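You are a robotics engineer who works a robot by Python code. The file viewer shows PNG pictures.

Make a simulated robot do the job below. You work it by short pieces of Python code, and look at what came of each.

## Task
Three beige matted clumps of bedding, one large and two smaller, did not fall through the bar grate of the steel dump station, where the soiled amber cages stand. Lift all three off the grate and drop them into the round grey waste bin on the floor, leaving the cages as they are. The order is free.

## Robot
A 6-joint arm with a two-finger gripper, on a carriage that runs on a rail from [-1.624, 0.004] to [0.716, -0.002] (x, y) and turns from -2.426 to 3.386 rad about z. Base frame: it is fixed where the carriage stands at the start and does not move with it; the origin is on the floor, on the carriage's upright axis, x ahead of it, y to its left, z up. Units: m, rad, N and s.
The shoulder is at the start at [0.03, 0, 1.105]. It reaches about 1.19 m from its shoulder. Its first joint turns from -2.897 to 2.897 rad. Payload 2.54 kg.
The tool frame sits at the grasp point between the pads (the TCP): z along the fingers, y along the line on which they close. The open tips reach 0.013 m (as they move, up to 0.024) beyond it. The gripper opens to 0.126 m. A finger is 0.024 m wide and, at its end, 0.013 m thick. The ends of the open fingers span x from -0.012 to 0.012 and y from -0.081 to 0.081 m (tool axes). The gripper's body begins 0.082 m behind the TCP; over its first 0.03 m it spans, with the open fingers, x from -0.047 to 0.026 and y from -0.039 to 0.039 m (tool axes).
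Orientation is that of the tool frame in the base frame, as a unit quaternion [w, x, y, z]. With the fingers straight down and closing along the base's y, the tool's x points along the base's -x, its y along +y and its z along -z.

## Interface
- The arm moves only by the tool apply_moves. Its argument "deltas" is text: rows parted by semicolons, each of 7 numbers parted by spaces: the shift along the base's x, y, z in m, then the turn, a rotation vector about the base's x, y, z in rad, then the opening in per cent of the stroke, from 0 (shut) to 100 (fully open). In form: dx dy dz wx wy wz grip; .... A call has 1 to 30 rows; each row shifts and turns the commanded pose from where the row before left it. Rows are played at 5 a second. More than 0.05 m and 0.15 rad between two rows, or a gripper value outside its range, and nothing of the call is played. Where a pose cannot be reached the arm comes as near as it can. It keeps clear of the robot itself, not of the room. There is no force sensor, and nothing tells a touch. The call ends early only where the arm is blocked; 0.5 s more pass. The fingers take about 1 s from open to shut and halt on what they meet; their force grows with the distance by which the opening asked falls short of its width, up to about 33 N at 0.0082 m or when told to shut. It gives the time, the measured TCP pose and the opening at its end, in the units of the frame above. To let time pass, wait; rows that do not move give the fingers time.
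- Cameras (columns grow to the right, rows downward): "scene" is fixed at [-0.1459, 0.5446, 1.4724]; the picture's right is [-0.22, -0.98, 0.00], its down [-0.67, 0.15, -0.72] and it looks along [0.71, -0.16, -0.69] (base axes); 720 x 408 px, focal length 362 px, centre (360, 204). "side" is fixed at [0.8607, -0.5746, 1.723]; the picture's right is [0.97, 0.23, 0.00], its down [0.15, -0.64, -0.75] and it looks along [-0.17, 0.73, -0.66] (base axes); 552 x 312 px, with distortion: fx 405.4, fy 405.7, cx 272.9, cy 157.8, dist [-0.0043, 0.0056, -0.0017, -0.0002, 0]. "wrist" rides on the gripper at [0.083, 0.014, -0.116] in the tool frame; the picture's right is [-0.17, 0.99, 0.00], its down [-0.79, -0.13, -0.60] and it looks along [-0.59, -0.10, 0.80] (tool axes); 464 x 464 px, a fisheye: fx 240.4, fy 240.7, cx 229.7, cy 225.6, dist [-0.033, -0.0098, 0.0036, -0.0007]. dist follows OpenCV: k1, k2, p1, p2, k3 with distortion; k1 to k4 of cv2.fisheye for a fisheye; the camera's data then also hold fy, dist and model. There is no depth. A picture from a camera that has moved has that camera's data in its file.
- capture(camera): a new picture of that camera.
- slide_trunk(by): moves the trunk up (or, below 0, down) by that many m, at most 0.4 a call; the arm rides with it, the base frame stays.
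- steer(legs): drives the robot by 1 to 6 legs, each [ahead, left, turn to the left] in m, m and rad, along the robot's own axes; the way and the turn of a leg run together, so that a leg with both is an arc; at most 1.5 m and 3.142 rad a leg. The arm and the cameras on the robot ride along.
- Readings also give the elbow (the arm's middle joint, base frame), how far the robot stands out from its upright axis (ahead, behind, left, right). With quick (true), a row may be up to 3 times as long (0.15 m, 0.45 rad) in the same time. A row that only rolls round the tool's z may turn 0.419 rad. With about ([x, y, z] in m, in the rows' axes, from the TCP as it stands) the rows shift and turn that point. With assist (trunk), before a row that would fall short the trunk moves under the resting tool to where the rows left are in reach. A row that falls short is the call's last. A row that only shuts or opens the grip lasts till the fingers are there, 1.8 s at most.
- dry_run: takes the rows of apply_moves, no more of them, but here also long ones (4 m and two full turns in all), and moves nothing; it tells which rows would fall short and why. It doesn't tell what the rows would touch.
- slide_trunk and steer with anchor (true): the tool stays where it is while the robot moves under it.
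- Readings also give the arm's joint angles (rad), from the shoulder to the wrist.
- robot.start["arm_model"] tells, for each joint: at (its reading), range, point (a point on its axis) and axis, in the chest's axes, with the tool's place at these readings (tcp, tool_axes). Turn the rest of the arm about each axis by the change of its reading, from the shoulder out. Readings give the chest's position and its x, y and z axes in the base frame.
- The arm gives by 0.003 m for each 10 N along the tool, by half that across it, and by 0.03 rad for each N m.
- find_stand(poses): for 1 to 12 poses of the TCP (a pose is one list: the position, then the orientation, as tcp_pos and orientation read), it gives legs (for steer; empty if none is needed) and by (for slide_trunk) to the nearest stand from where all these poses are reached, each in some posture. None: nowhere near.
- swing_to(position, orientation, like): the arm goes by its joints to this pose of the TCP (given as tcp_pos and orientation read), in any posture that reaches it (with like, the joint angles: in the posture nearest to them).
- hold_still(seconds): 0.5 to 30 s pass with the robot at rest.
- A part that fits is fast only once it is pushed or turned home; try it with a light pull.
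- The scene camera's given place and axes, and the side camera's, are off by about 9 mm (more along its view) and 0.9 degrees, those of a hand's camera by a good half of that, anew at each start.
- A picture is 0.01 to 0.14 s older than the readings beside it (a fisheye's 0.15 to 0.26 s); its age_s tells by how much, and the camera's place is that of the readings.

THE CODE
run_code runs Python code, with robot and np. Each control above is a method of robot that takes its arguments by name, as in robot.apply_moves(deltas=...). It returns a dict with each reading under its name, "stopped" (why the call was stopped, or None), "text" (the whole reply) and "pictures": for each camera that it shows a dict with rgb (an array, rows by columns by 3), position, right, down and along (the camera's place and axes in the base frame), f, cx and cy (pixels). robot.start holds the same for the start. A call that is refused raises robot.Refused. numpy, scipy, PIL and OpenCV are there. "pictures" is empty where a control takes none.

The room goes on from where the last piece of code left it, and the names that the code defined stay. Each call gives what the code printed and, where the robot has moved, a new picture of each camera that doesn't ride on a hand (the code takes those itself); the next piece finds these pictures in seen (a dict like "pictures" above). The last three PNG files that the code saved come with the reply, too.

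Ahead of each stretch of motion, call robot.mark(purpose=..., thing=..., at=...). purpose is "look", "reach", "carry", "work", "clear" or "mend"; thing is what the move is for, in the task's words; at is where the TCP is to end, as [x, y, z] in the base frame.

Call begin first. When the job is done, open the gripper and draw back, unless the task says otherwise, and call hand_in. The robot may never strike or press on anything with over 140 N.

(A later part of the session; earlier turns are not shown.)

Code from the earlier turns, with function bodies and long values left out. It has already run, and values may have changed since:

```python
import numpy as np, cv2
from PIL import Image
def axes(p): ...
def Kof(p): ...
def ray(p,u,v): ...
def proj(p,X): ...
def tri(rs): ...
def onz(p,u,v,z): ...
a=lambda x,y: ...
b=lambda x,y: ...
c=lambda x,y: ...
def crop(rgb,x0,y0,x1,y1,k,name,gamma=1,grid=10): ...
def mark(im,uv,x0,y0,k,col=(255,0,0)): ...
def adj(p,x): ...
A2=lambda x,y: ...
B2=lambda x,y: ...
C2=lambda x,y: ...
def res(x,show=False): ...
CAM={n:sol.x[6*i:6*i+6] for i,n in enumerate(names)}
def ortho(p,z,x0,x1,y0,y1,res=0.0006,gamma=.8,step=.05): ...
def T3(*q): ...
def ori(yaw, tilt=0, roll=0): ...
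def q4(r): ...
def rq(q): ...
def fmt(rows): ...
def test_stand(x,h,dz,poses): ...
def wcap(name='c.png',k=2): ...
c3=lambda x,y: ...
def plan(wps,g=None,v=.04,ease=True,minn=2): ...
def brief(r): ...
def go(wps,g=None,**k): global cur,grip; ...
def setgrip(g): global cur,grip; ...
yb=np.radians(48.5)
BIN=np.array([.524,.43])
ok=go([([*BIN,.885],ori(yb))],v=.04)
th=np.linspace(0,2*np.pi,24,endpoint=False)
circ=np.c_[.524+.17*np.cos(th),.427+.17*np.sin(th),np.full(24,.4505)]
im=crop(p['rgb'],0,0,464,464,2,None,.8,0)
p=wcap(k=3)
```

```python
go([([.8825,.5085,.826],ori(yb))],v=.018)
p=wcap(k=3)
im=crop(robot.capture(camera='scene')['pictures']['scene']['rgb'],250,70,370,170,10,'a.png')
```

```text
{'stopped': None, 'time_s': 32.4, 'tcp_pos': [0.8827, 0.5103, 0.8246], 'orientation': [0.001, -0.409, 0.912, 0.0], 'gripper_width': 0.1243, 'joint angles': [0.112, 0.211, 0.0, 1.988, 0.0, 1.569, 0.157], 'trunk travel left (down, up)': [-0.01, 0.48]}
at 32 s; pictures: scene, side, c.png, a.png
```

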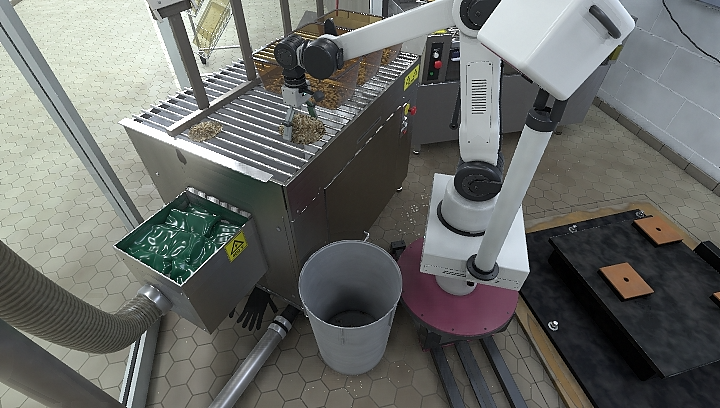

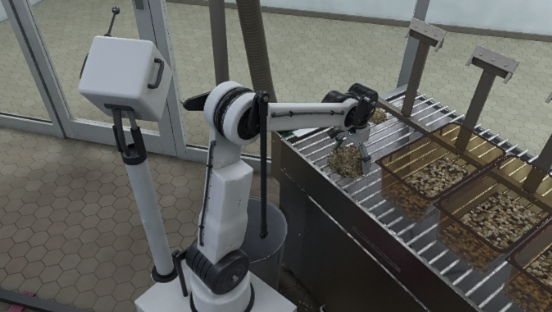

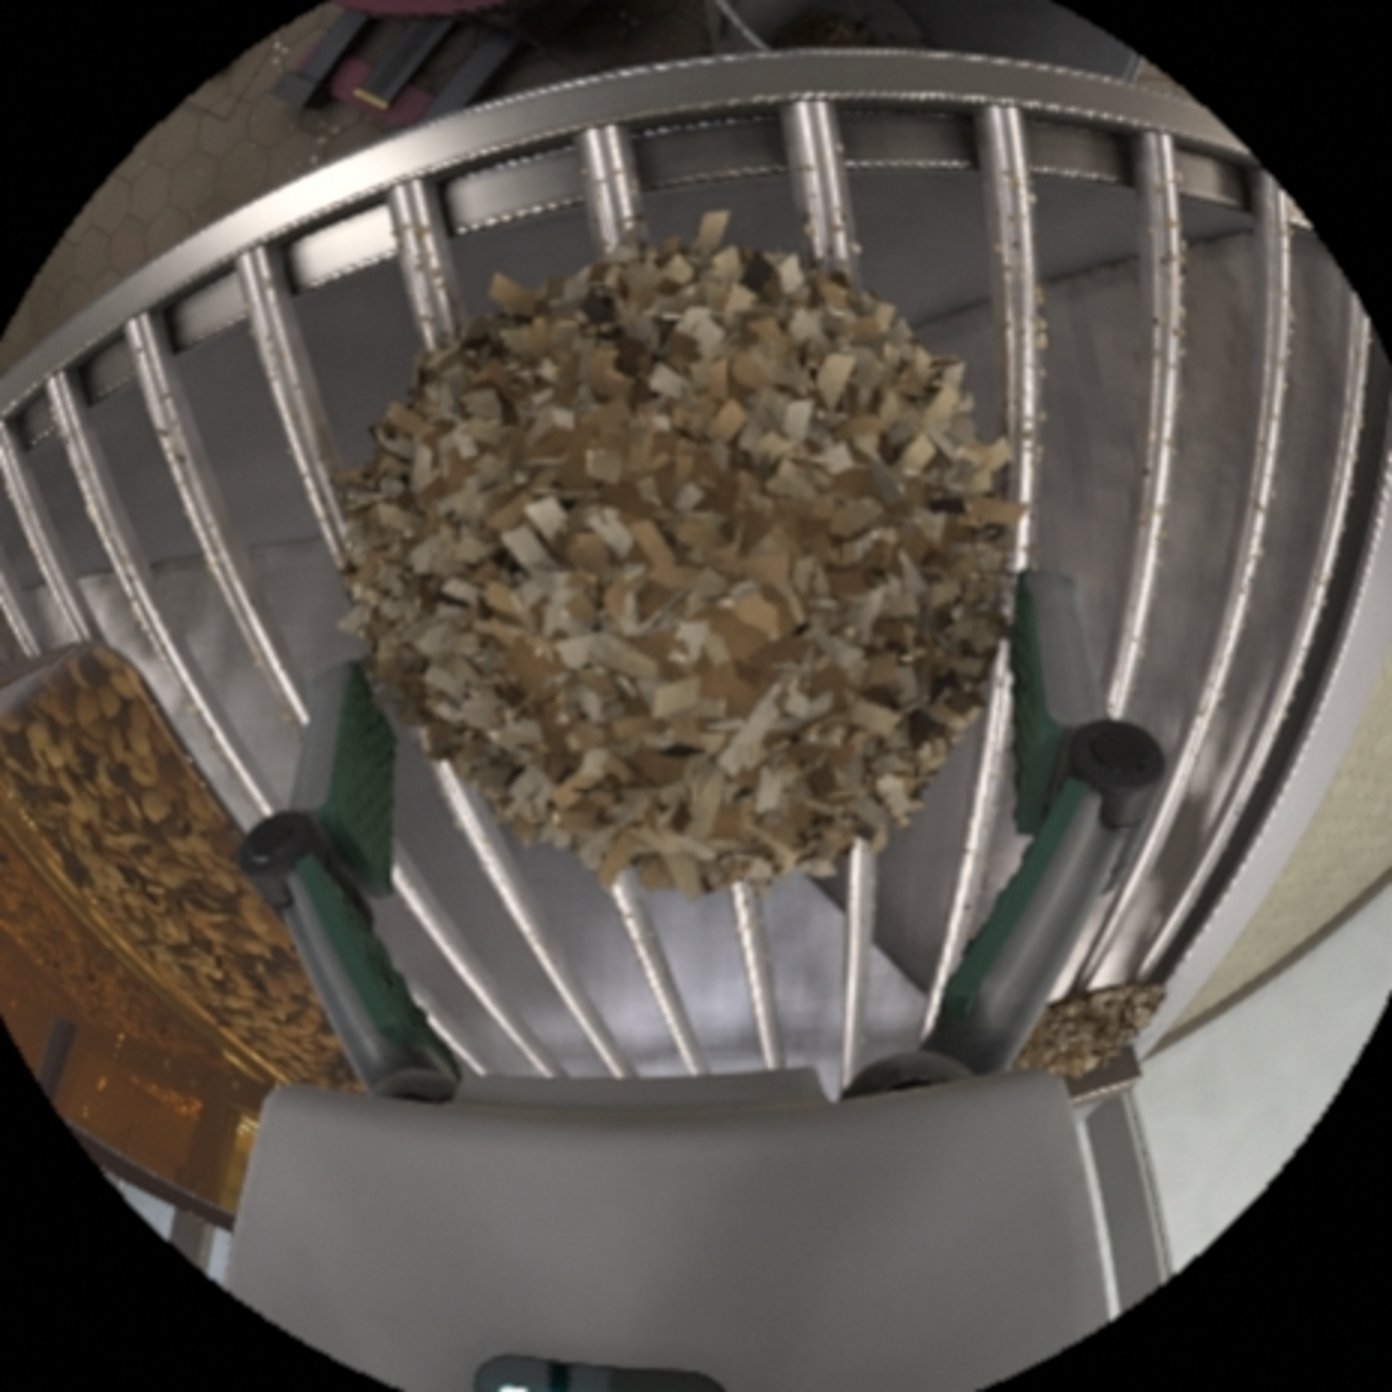

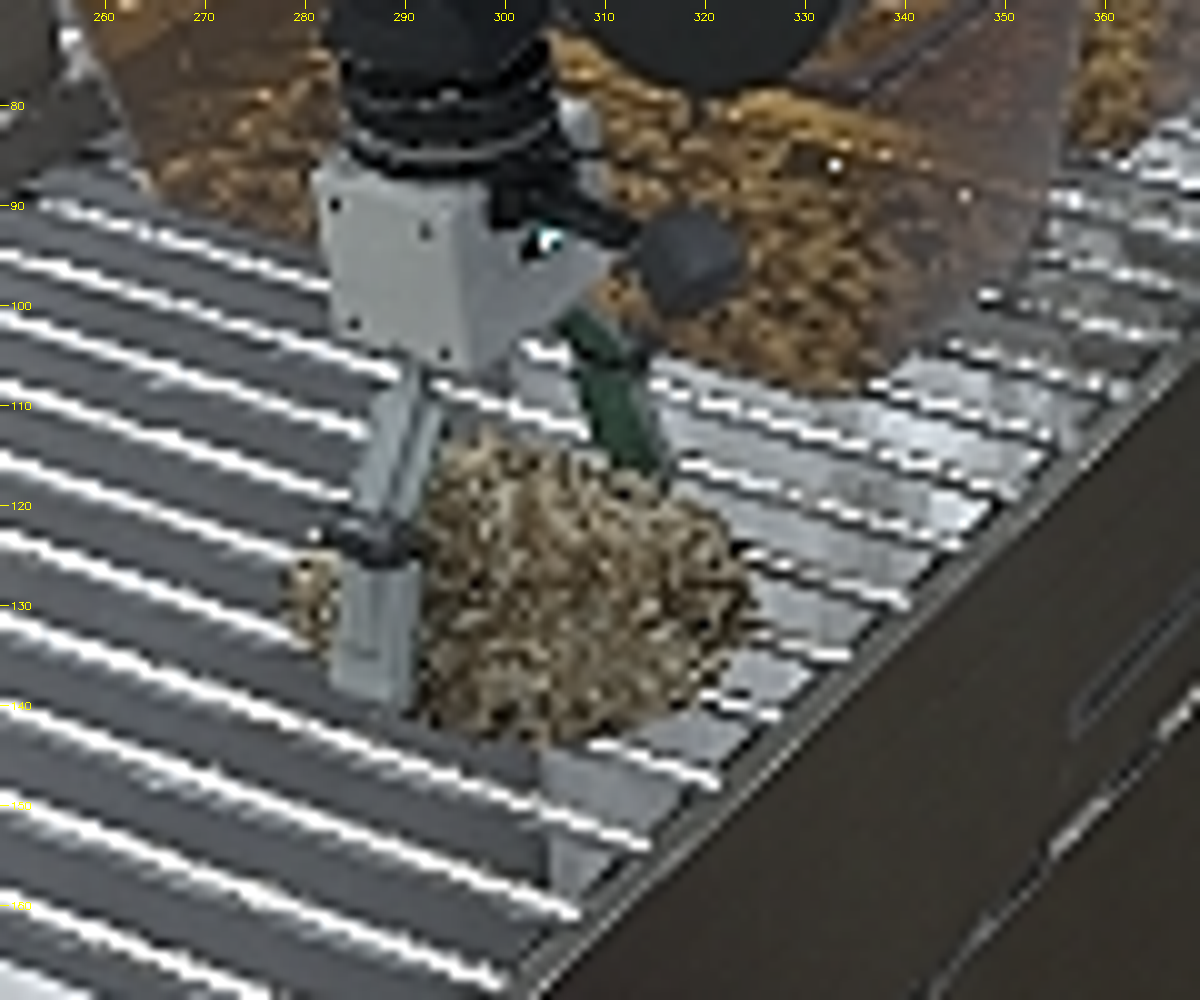

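```python
cur=robot.apply_moves(deltas='0 0 -0.002 0 0 0 88; 0 0 0 0 0 0 46');grip=46;brief(cur)
p=wcap('a.png',k=2)
robot.mark(purpose='carry',thing='large clump of bedding, to the grey waste bin',at=[.524,.43,.57])
go([([.878,.506,.90],ori(yb))],v=.025)
p=wcap(k=2)
im=crop(robot.capture(camera='scene')['pictures']['scene']['rgb'],250,60,370,170,8,'b.png')
```

```text
{'stopped': None, 'time_s': 34.2, 'tcp_pos': [0.8824, 0.5082, 0.8227], 'orientation': [0.002, -0.409, 0.912, 0.0], 'gripper_width': 0.0577, 'joint angles': [0.112, 0.213, 0.0, 1.991, 0.0, 1.567, 0.159], 'trunk travel left (down, up)': [-0.01, 0.48]}
{'stopped': None, 'time_s': 36.0, 'tcp_pos': [0.8782, 0.5051, 0.8993], 'orientation': [0.002, -0.41, 0.912, 0.001], 'gripper_width': 0.0574, 'joint angles': [0.106, 0.147, 0.0, 1.808, -0.002, 1.567, 0.162], 'trunk travel left (down, up)': [-0.01, 0.48]}
at 36 s; pictures: scene, side, a.png, c.png, b.png
```

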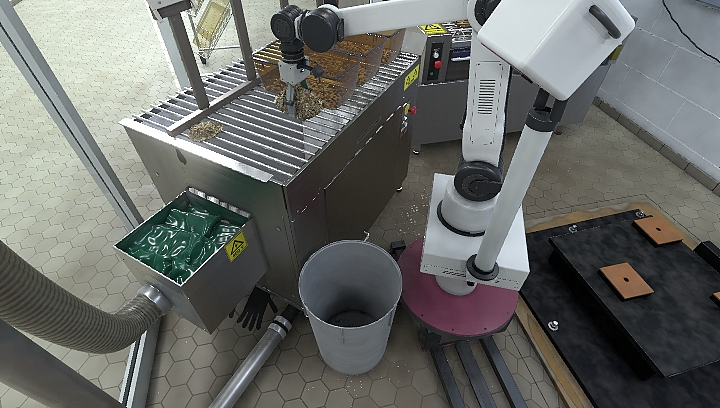

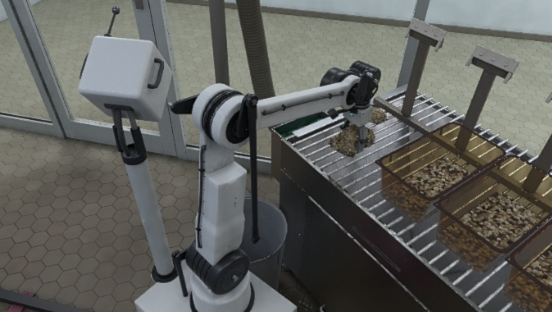

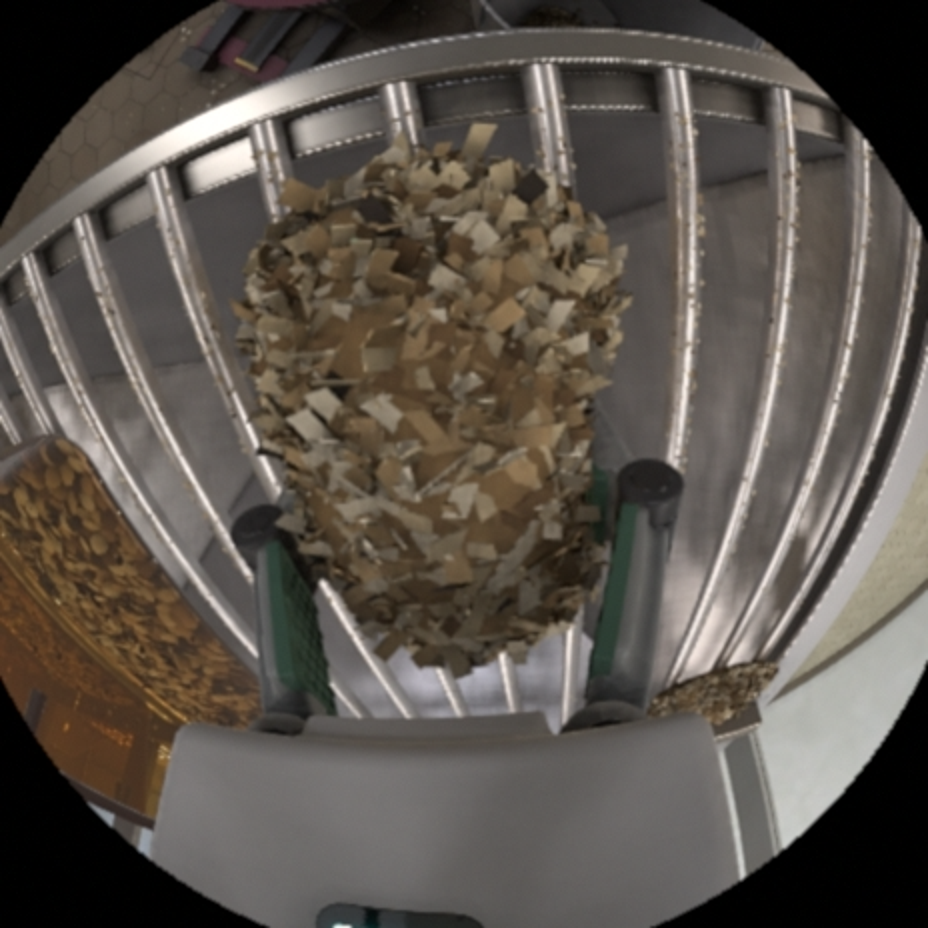

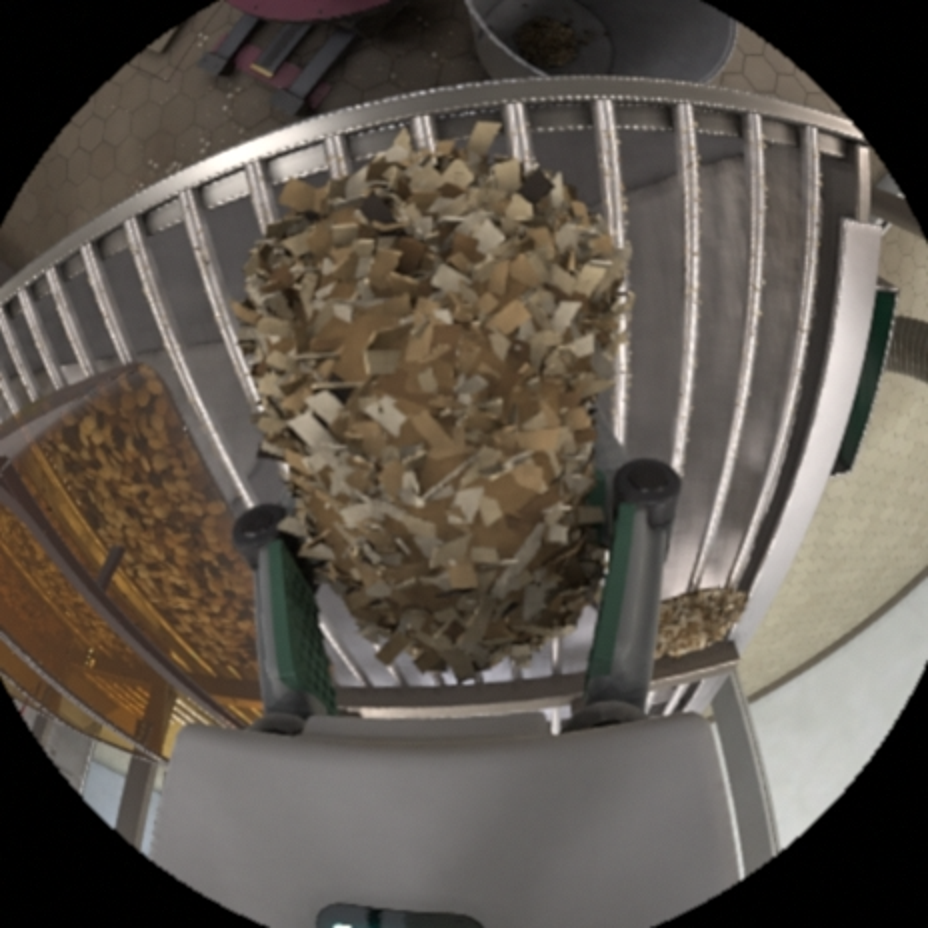

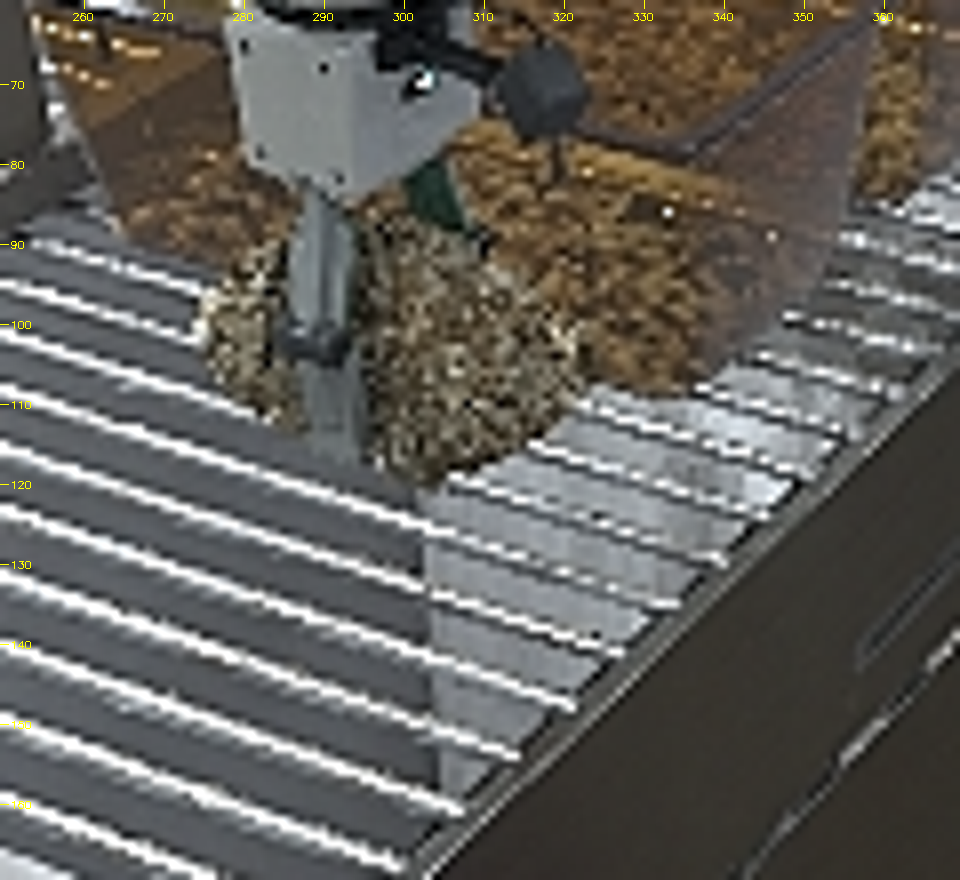

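```python
go([([.66,.455,.895],ori(yb)),([.545,.432,.77],ori(yb)),([.524,.429,.565],ori(yb))],v=.036)
p=wcap(k=2)
```

```text
{'stopped': None, 'time_s': 40.2, 'tcp_pos': [0.5246, 0.43, 0.5655], 'orientation': [0.0, -0.41, 0.912, -0.003], 'gripper_width': 0.0574, 'joint angles': [-0.583, 0.431, 0.0, 2.841, -0.002, 1.576, 0.853], 'trunk travel left (down, up)': [-0.01, 0.48]}
at 40 s; pictures: scene, side, c.png
```

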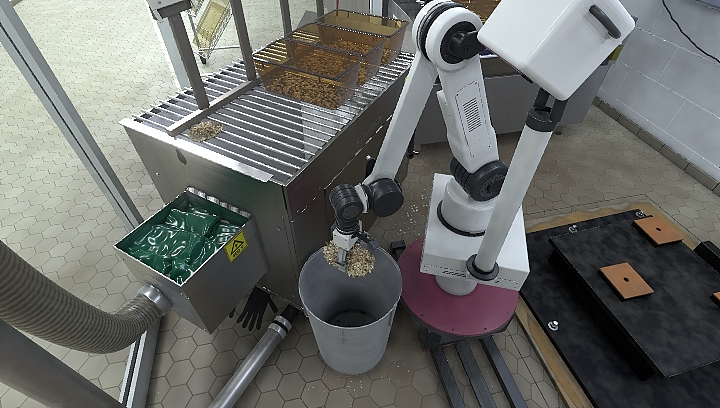

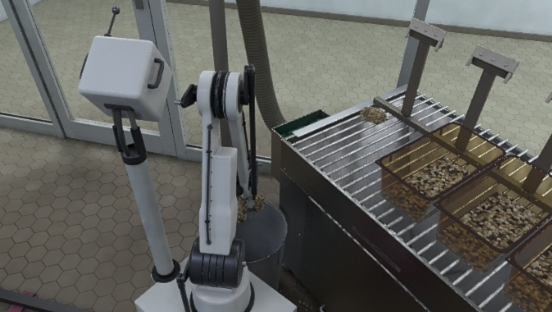

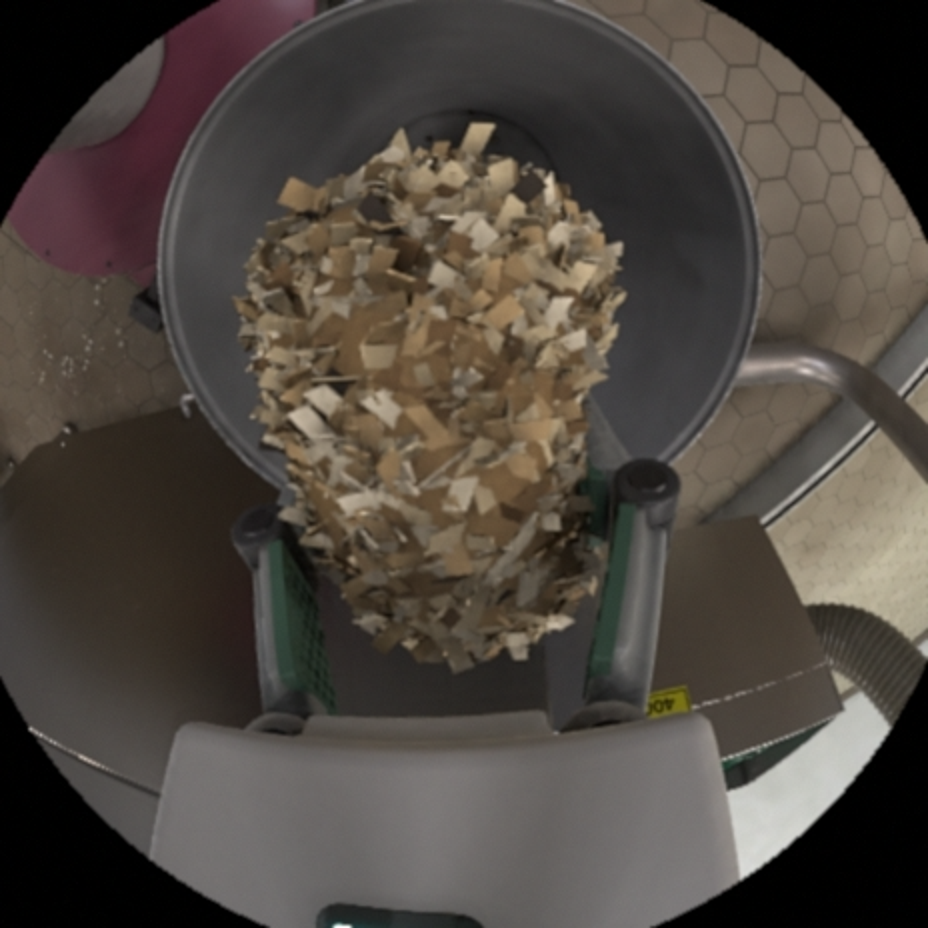

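```python
robot.mark(purpose='clear',thing='large clump of bedding, let go into the grey waste bin',at=[.524,.429,.565])
setgrip(100)
p=wcap(k=2)
```

```text
{'stopped': None, 'time_s': 41.1, 'tcp_pos': [0.5246, 0.4301, 0.5655], 'orientation': [-0.001, -0.41, 0.912, -0.004], 'gripper_width': 0.1242, 'joint angles': [-0.583, 0.431, 0.0, 2.841, -0.002, 1.578, 0.853], 'trunk travel left (down, up)': [-0.01, 0.48]}
at 42 s; pictures: scene, side, c.png
```

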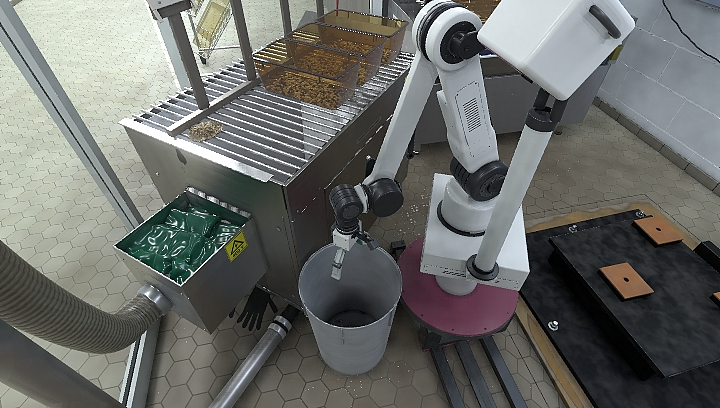

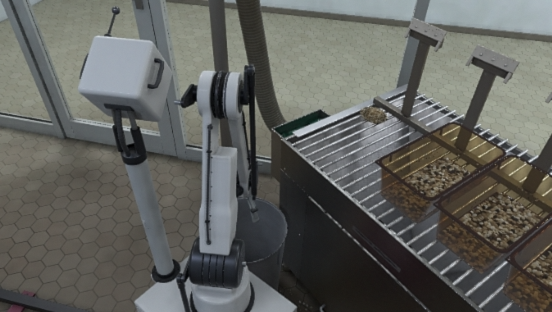

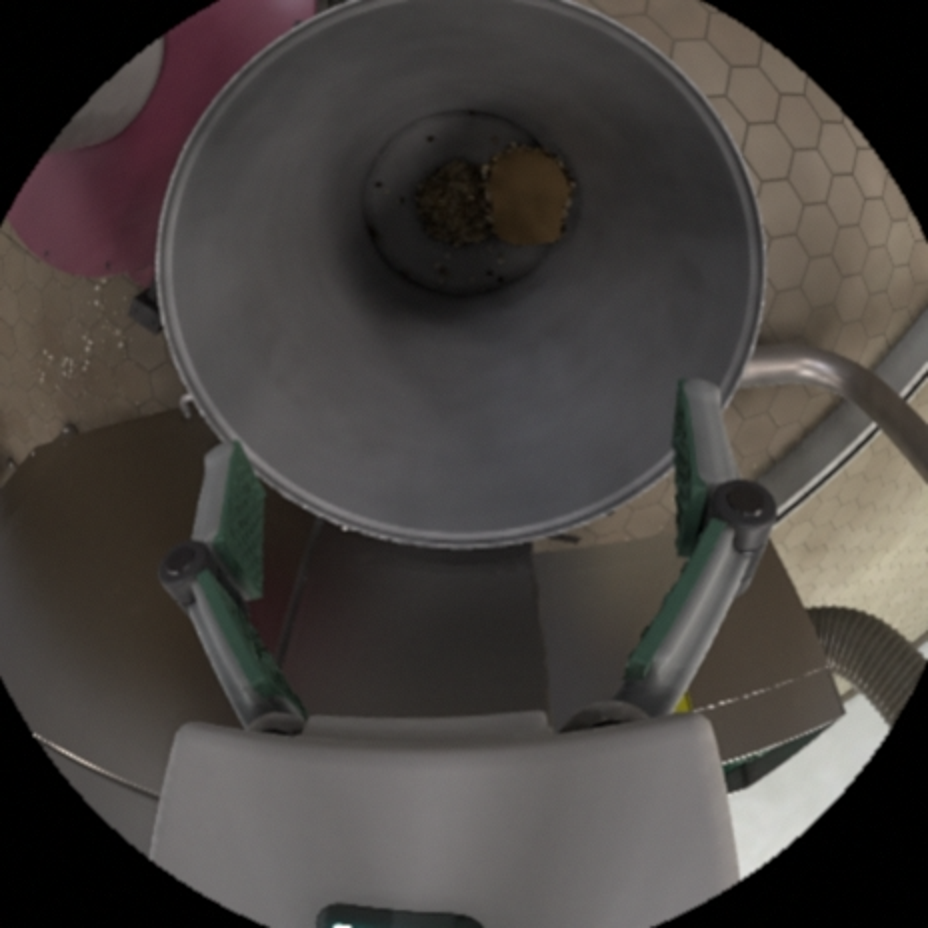

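```python
robot.mark(purpose='reach',thing='far smaller clump of bedding',at=[.952,.816,.825])
go([([.545,.445,.79],ori(yb,.03)),([.68,.56,.905],ori(yb,.13)),([.938,.80,.895],ori(yb,.27))],v=.045)
p=wcap(k=3)
Image.fromarray(ortho(adj(p,CAM['wrist']),.803,.8,1.15,.65,.98,res=.0003)).save('a.png')
```

```text
{'stopped': None, 'time_s': 47.8, 'tcp_pos': [0.938, 0.7992, 0.8939], 'orientation': [0.12, -0.409, 0.903, 0.055], 'gripper_width': 0.1242, 'joint angles': [-0.038, 0.684, 0.0, 1.606, -0.079, 1.318, 0.312], 'trunk travel left (down, up)': [-0.01, 0.48]}
at 48 s; pictures: scene, side, c.png, a.png
```

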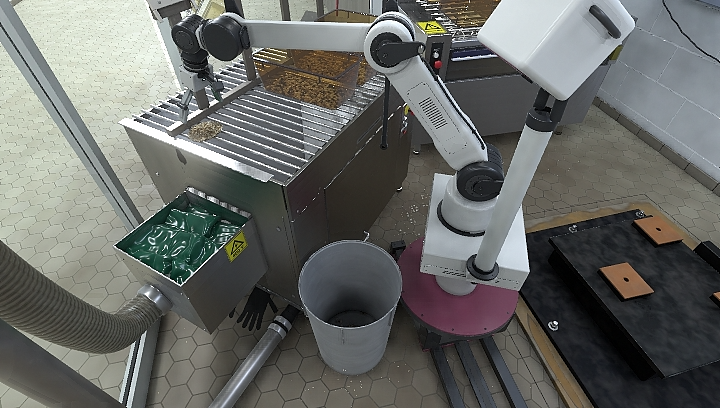

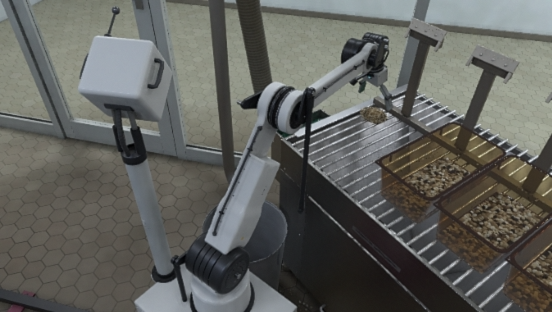

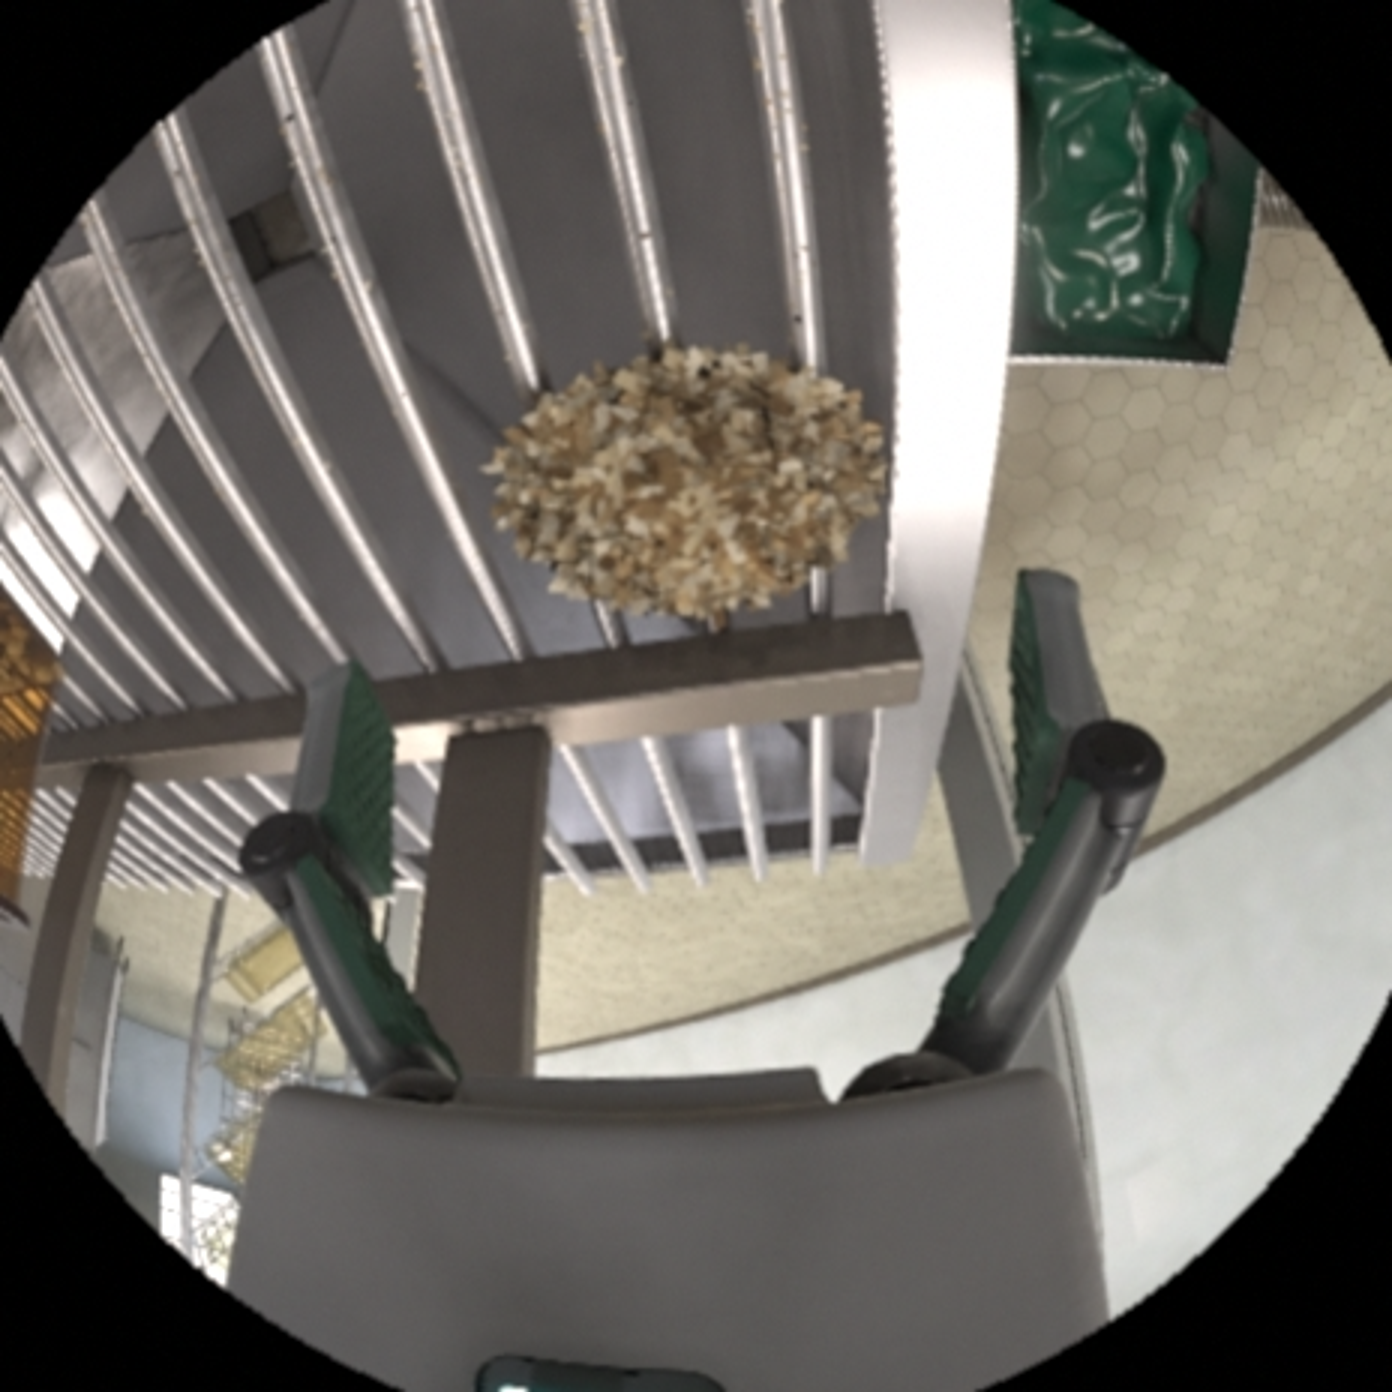

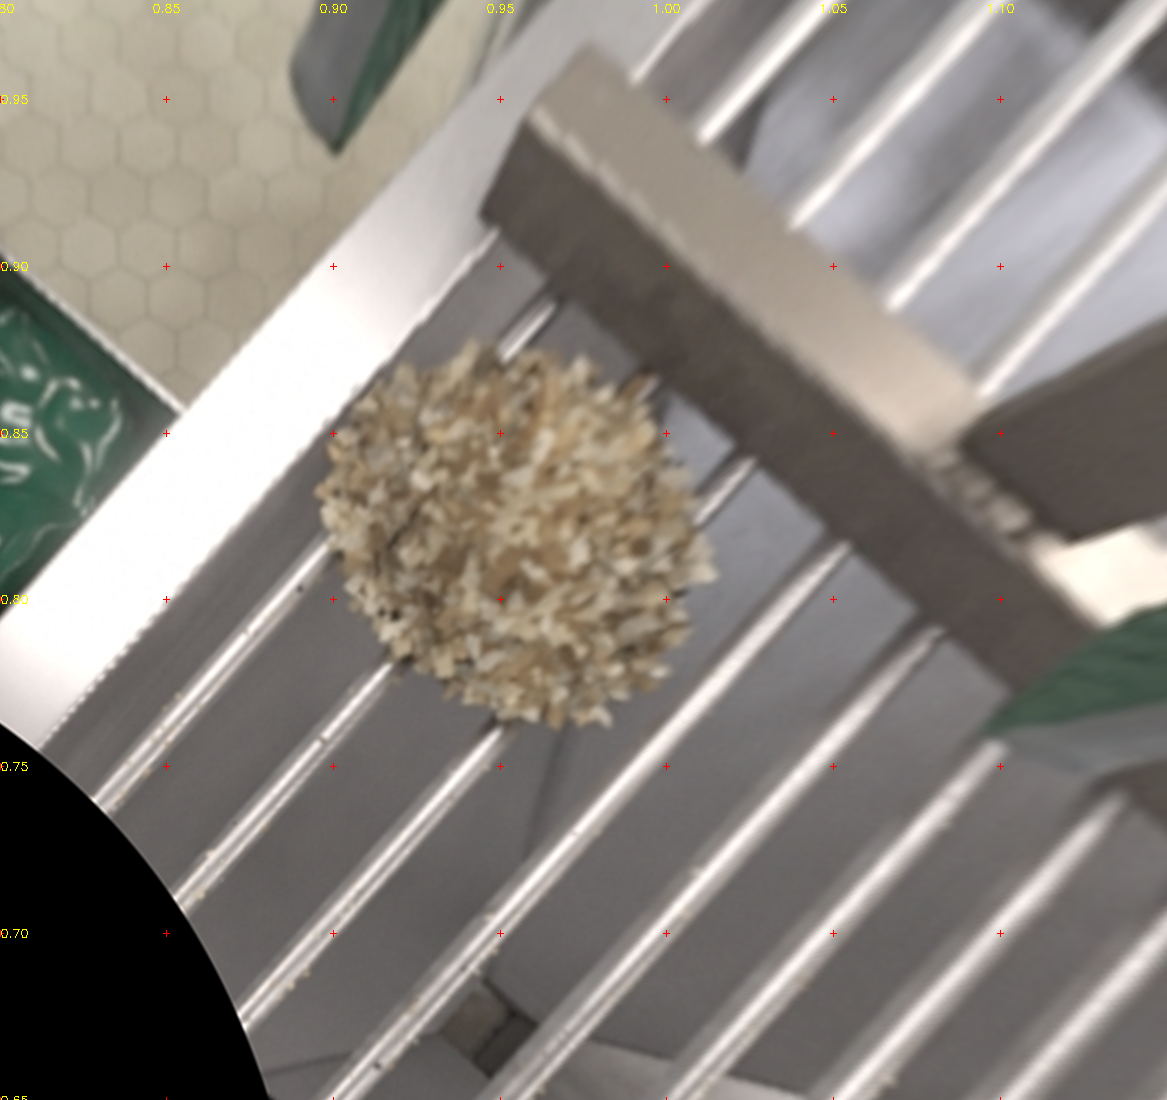

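```python
go([([.9495,.8145,.8245],ori(yb,.27))],v=.02)
p=wcap(k=3)
im=crop(robot.capture(camera='scene')['pictures']['scene']['rgb'],150,70,270,170,10,'a.png')
```

```text
{'stopped': None, 'time_s': 49.4, 'tcp_pos': [0.9482, 0.8162, 0.825], 'orientation': [0.121, -0.409, 0.903, 0.056], 'gripper_width': 0.1242, 'joint angles': [-0.035, 0.756, 0.0, 1.724, -0.079, 1.314, 0.311], 'trunk travel left (down, up)': [-0.01, 0.48]}
at 49 s; pictures: scene, side, c.png, a.png
```

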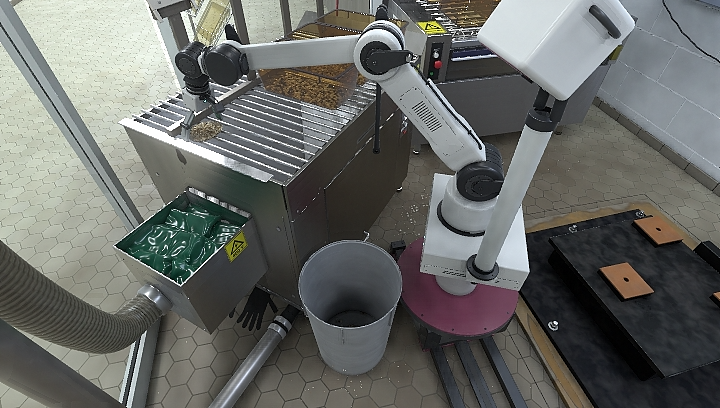

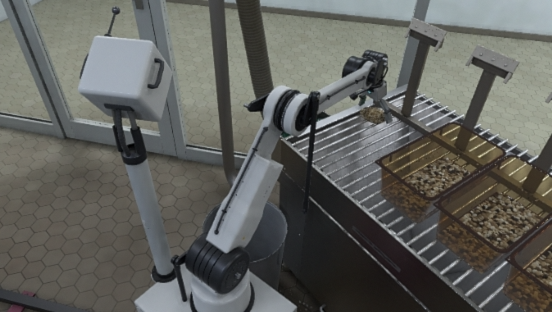

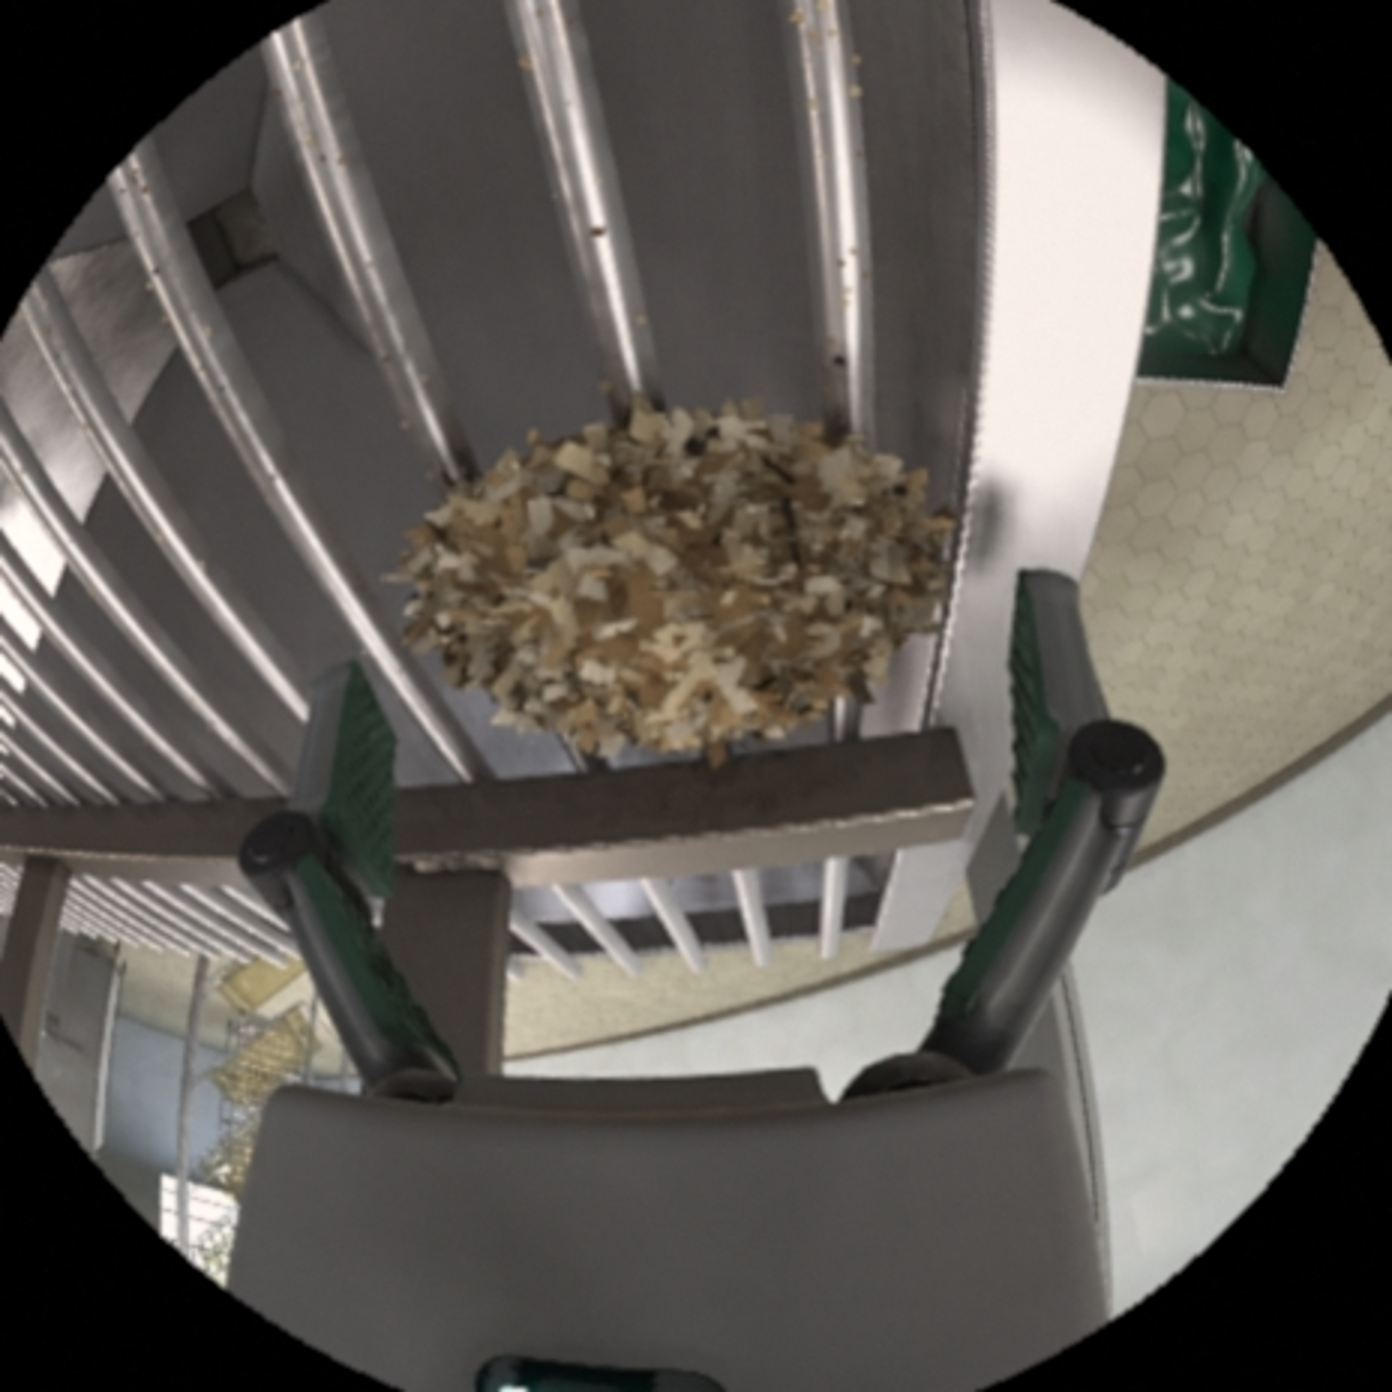

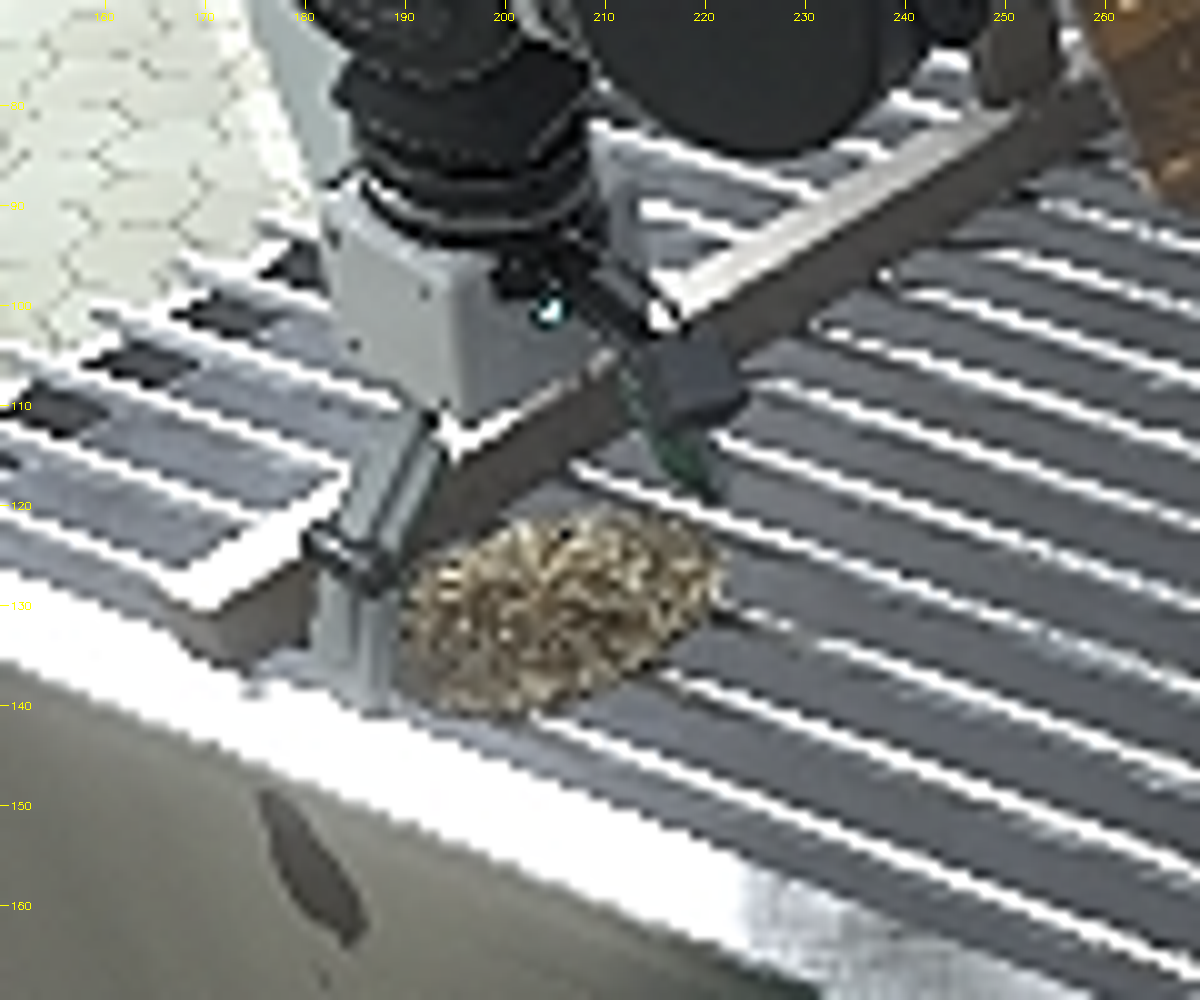

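```python
cur=robot.apply_moves(deltas='0.001 -0.002 -0.003 0 0 0 90; 0 0 0 0 0 0 38');grip=38;brief(cur)
p=wcap(k=3)
im=crop(robot.capture(camera='scene')['pictures']['scene']['rgb'],150,70,270,170,10,'a.png')
```

```text
{'stopped': None, 'time_s': 50.5, 'tcp_pos': [0.9469, 0.8141, 0.8211], 'orientation': [0.124, -0.408, 0.902, 0.061], 'gripper_width': 0.0811, 'joint angles': [-0.035, 0.744, 0.0, 1.742, -0.075, 1.304, 0.311], 'trunk travel left (down, up)': [-0.01, 0.48]}
at 51 s; pictures: scene, side, c.png, a.png
```

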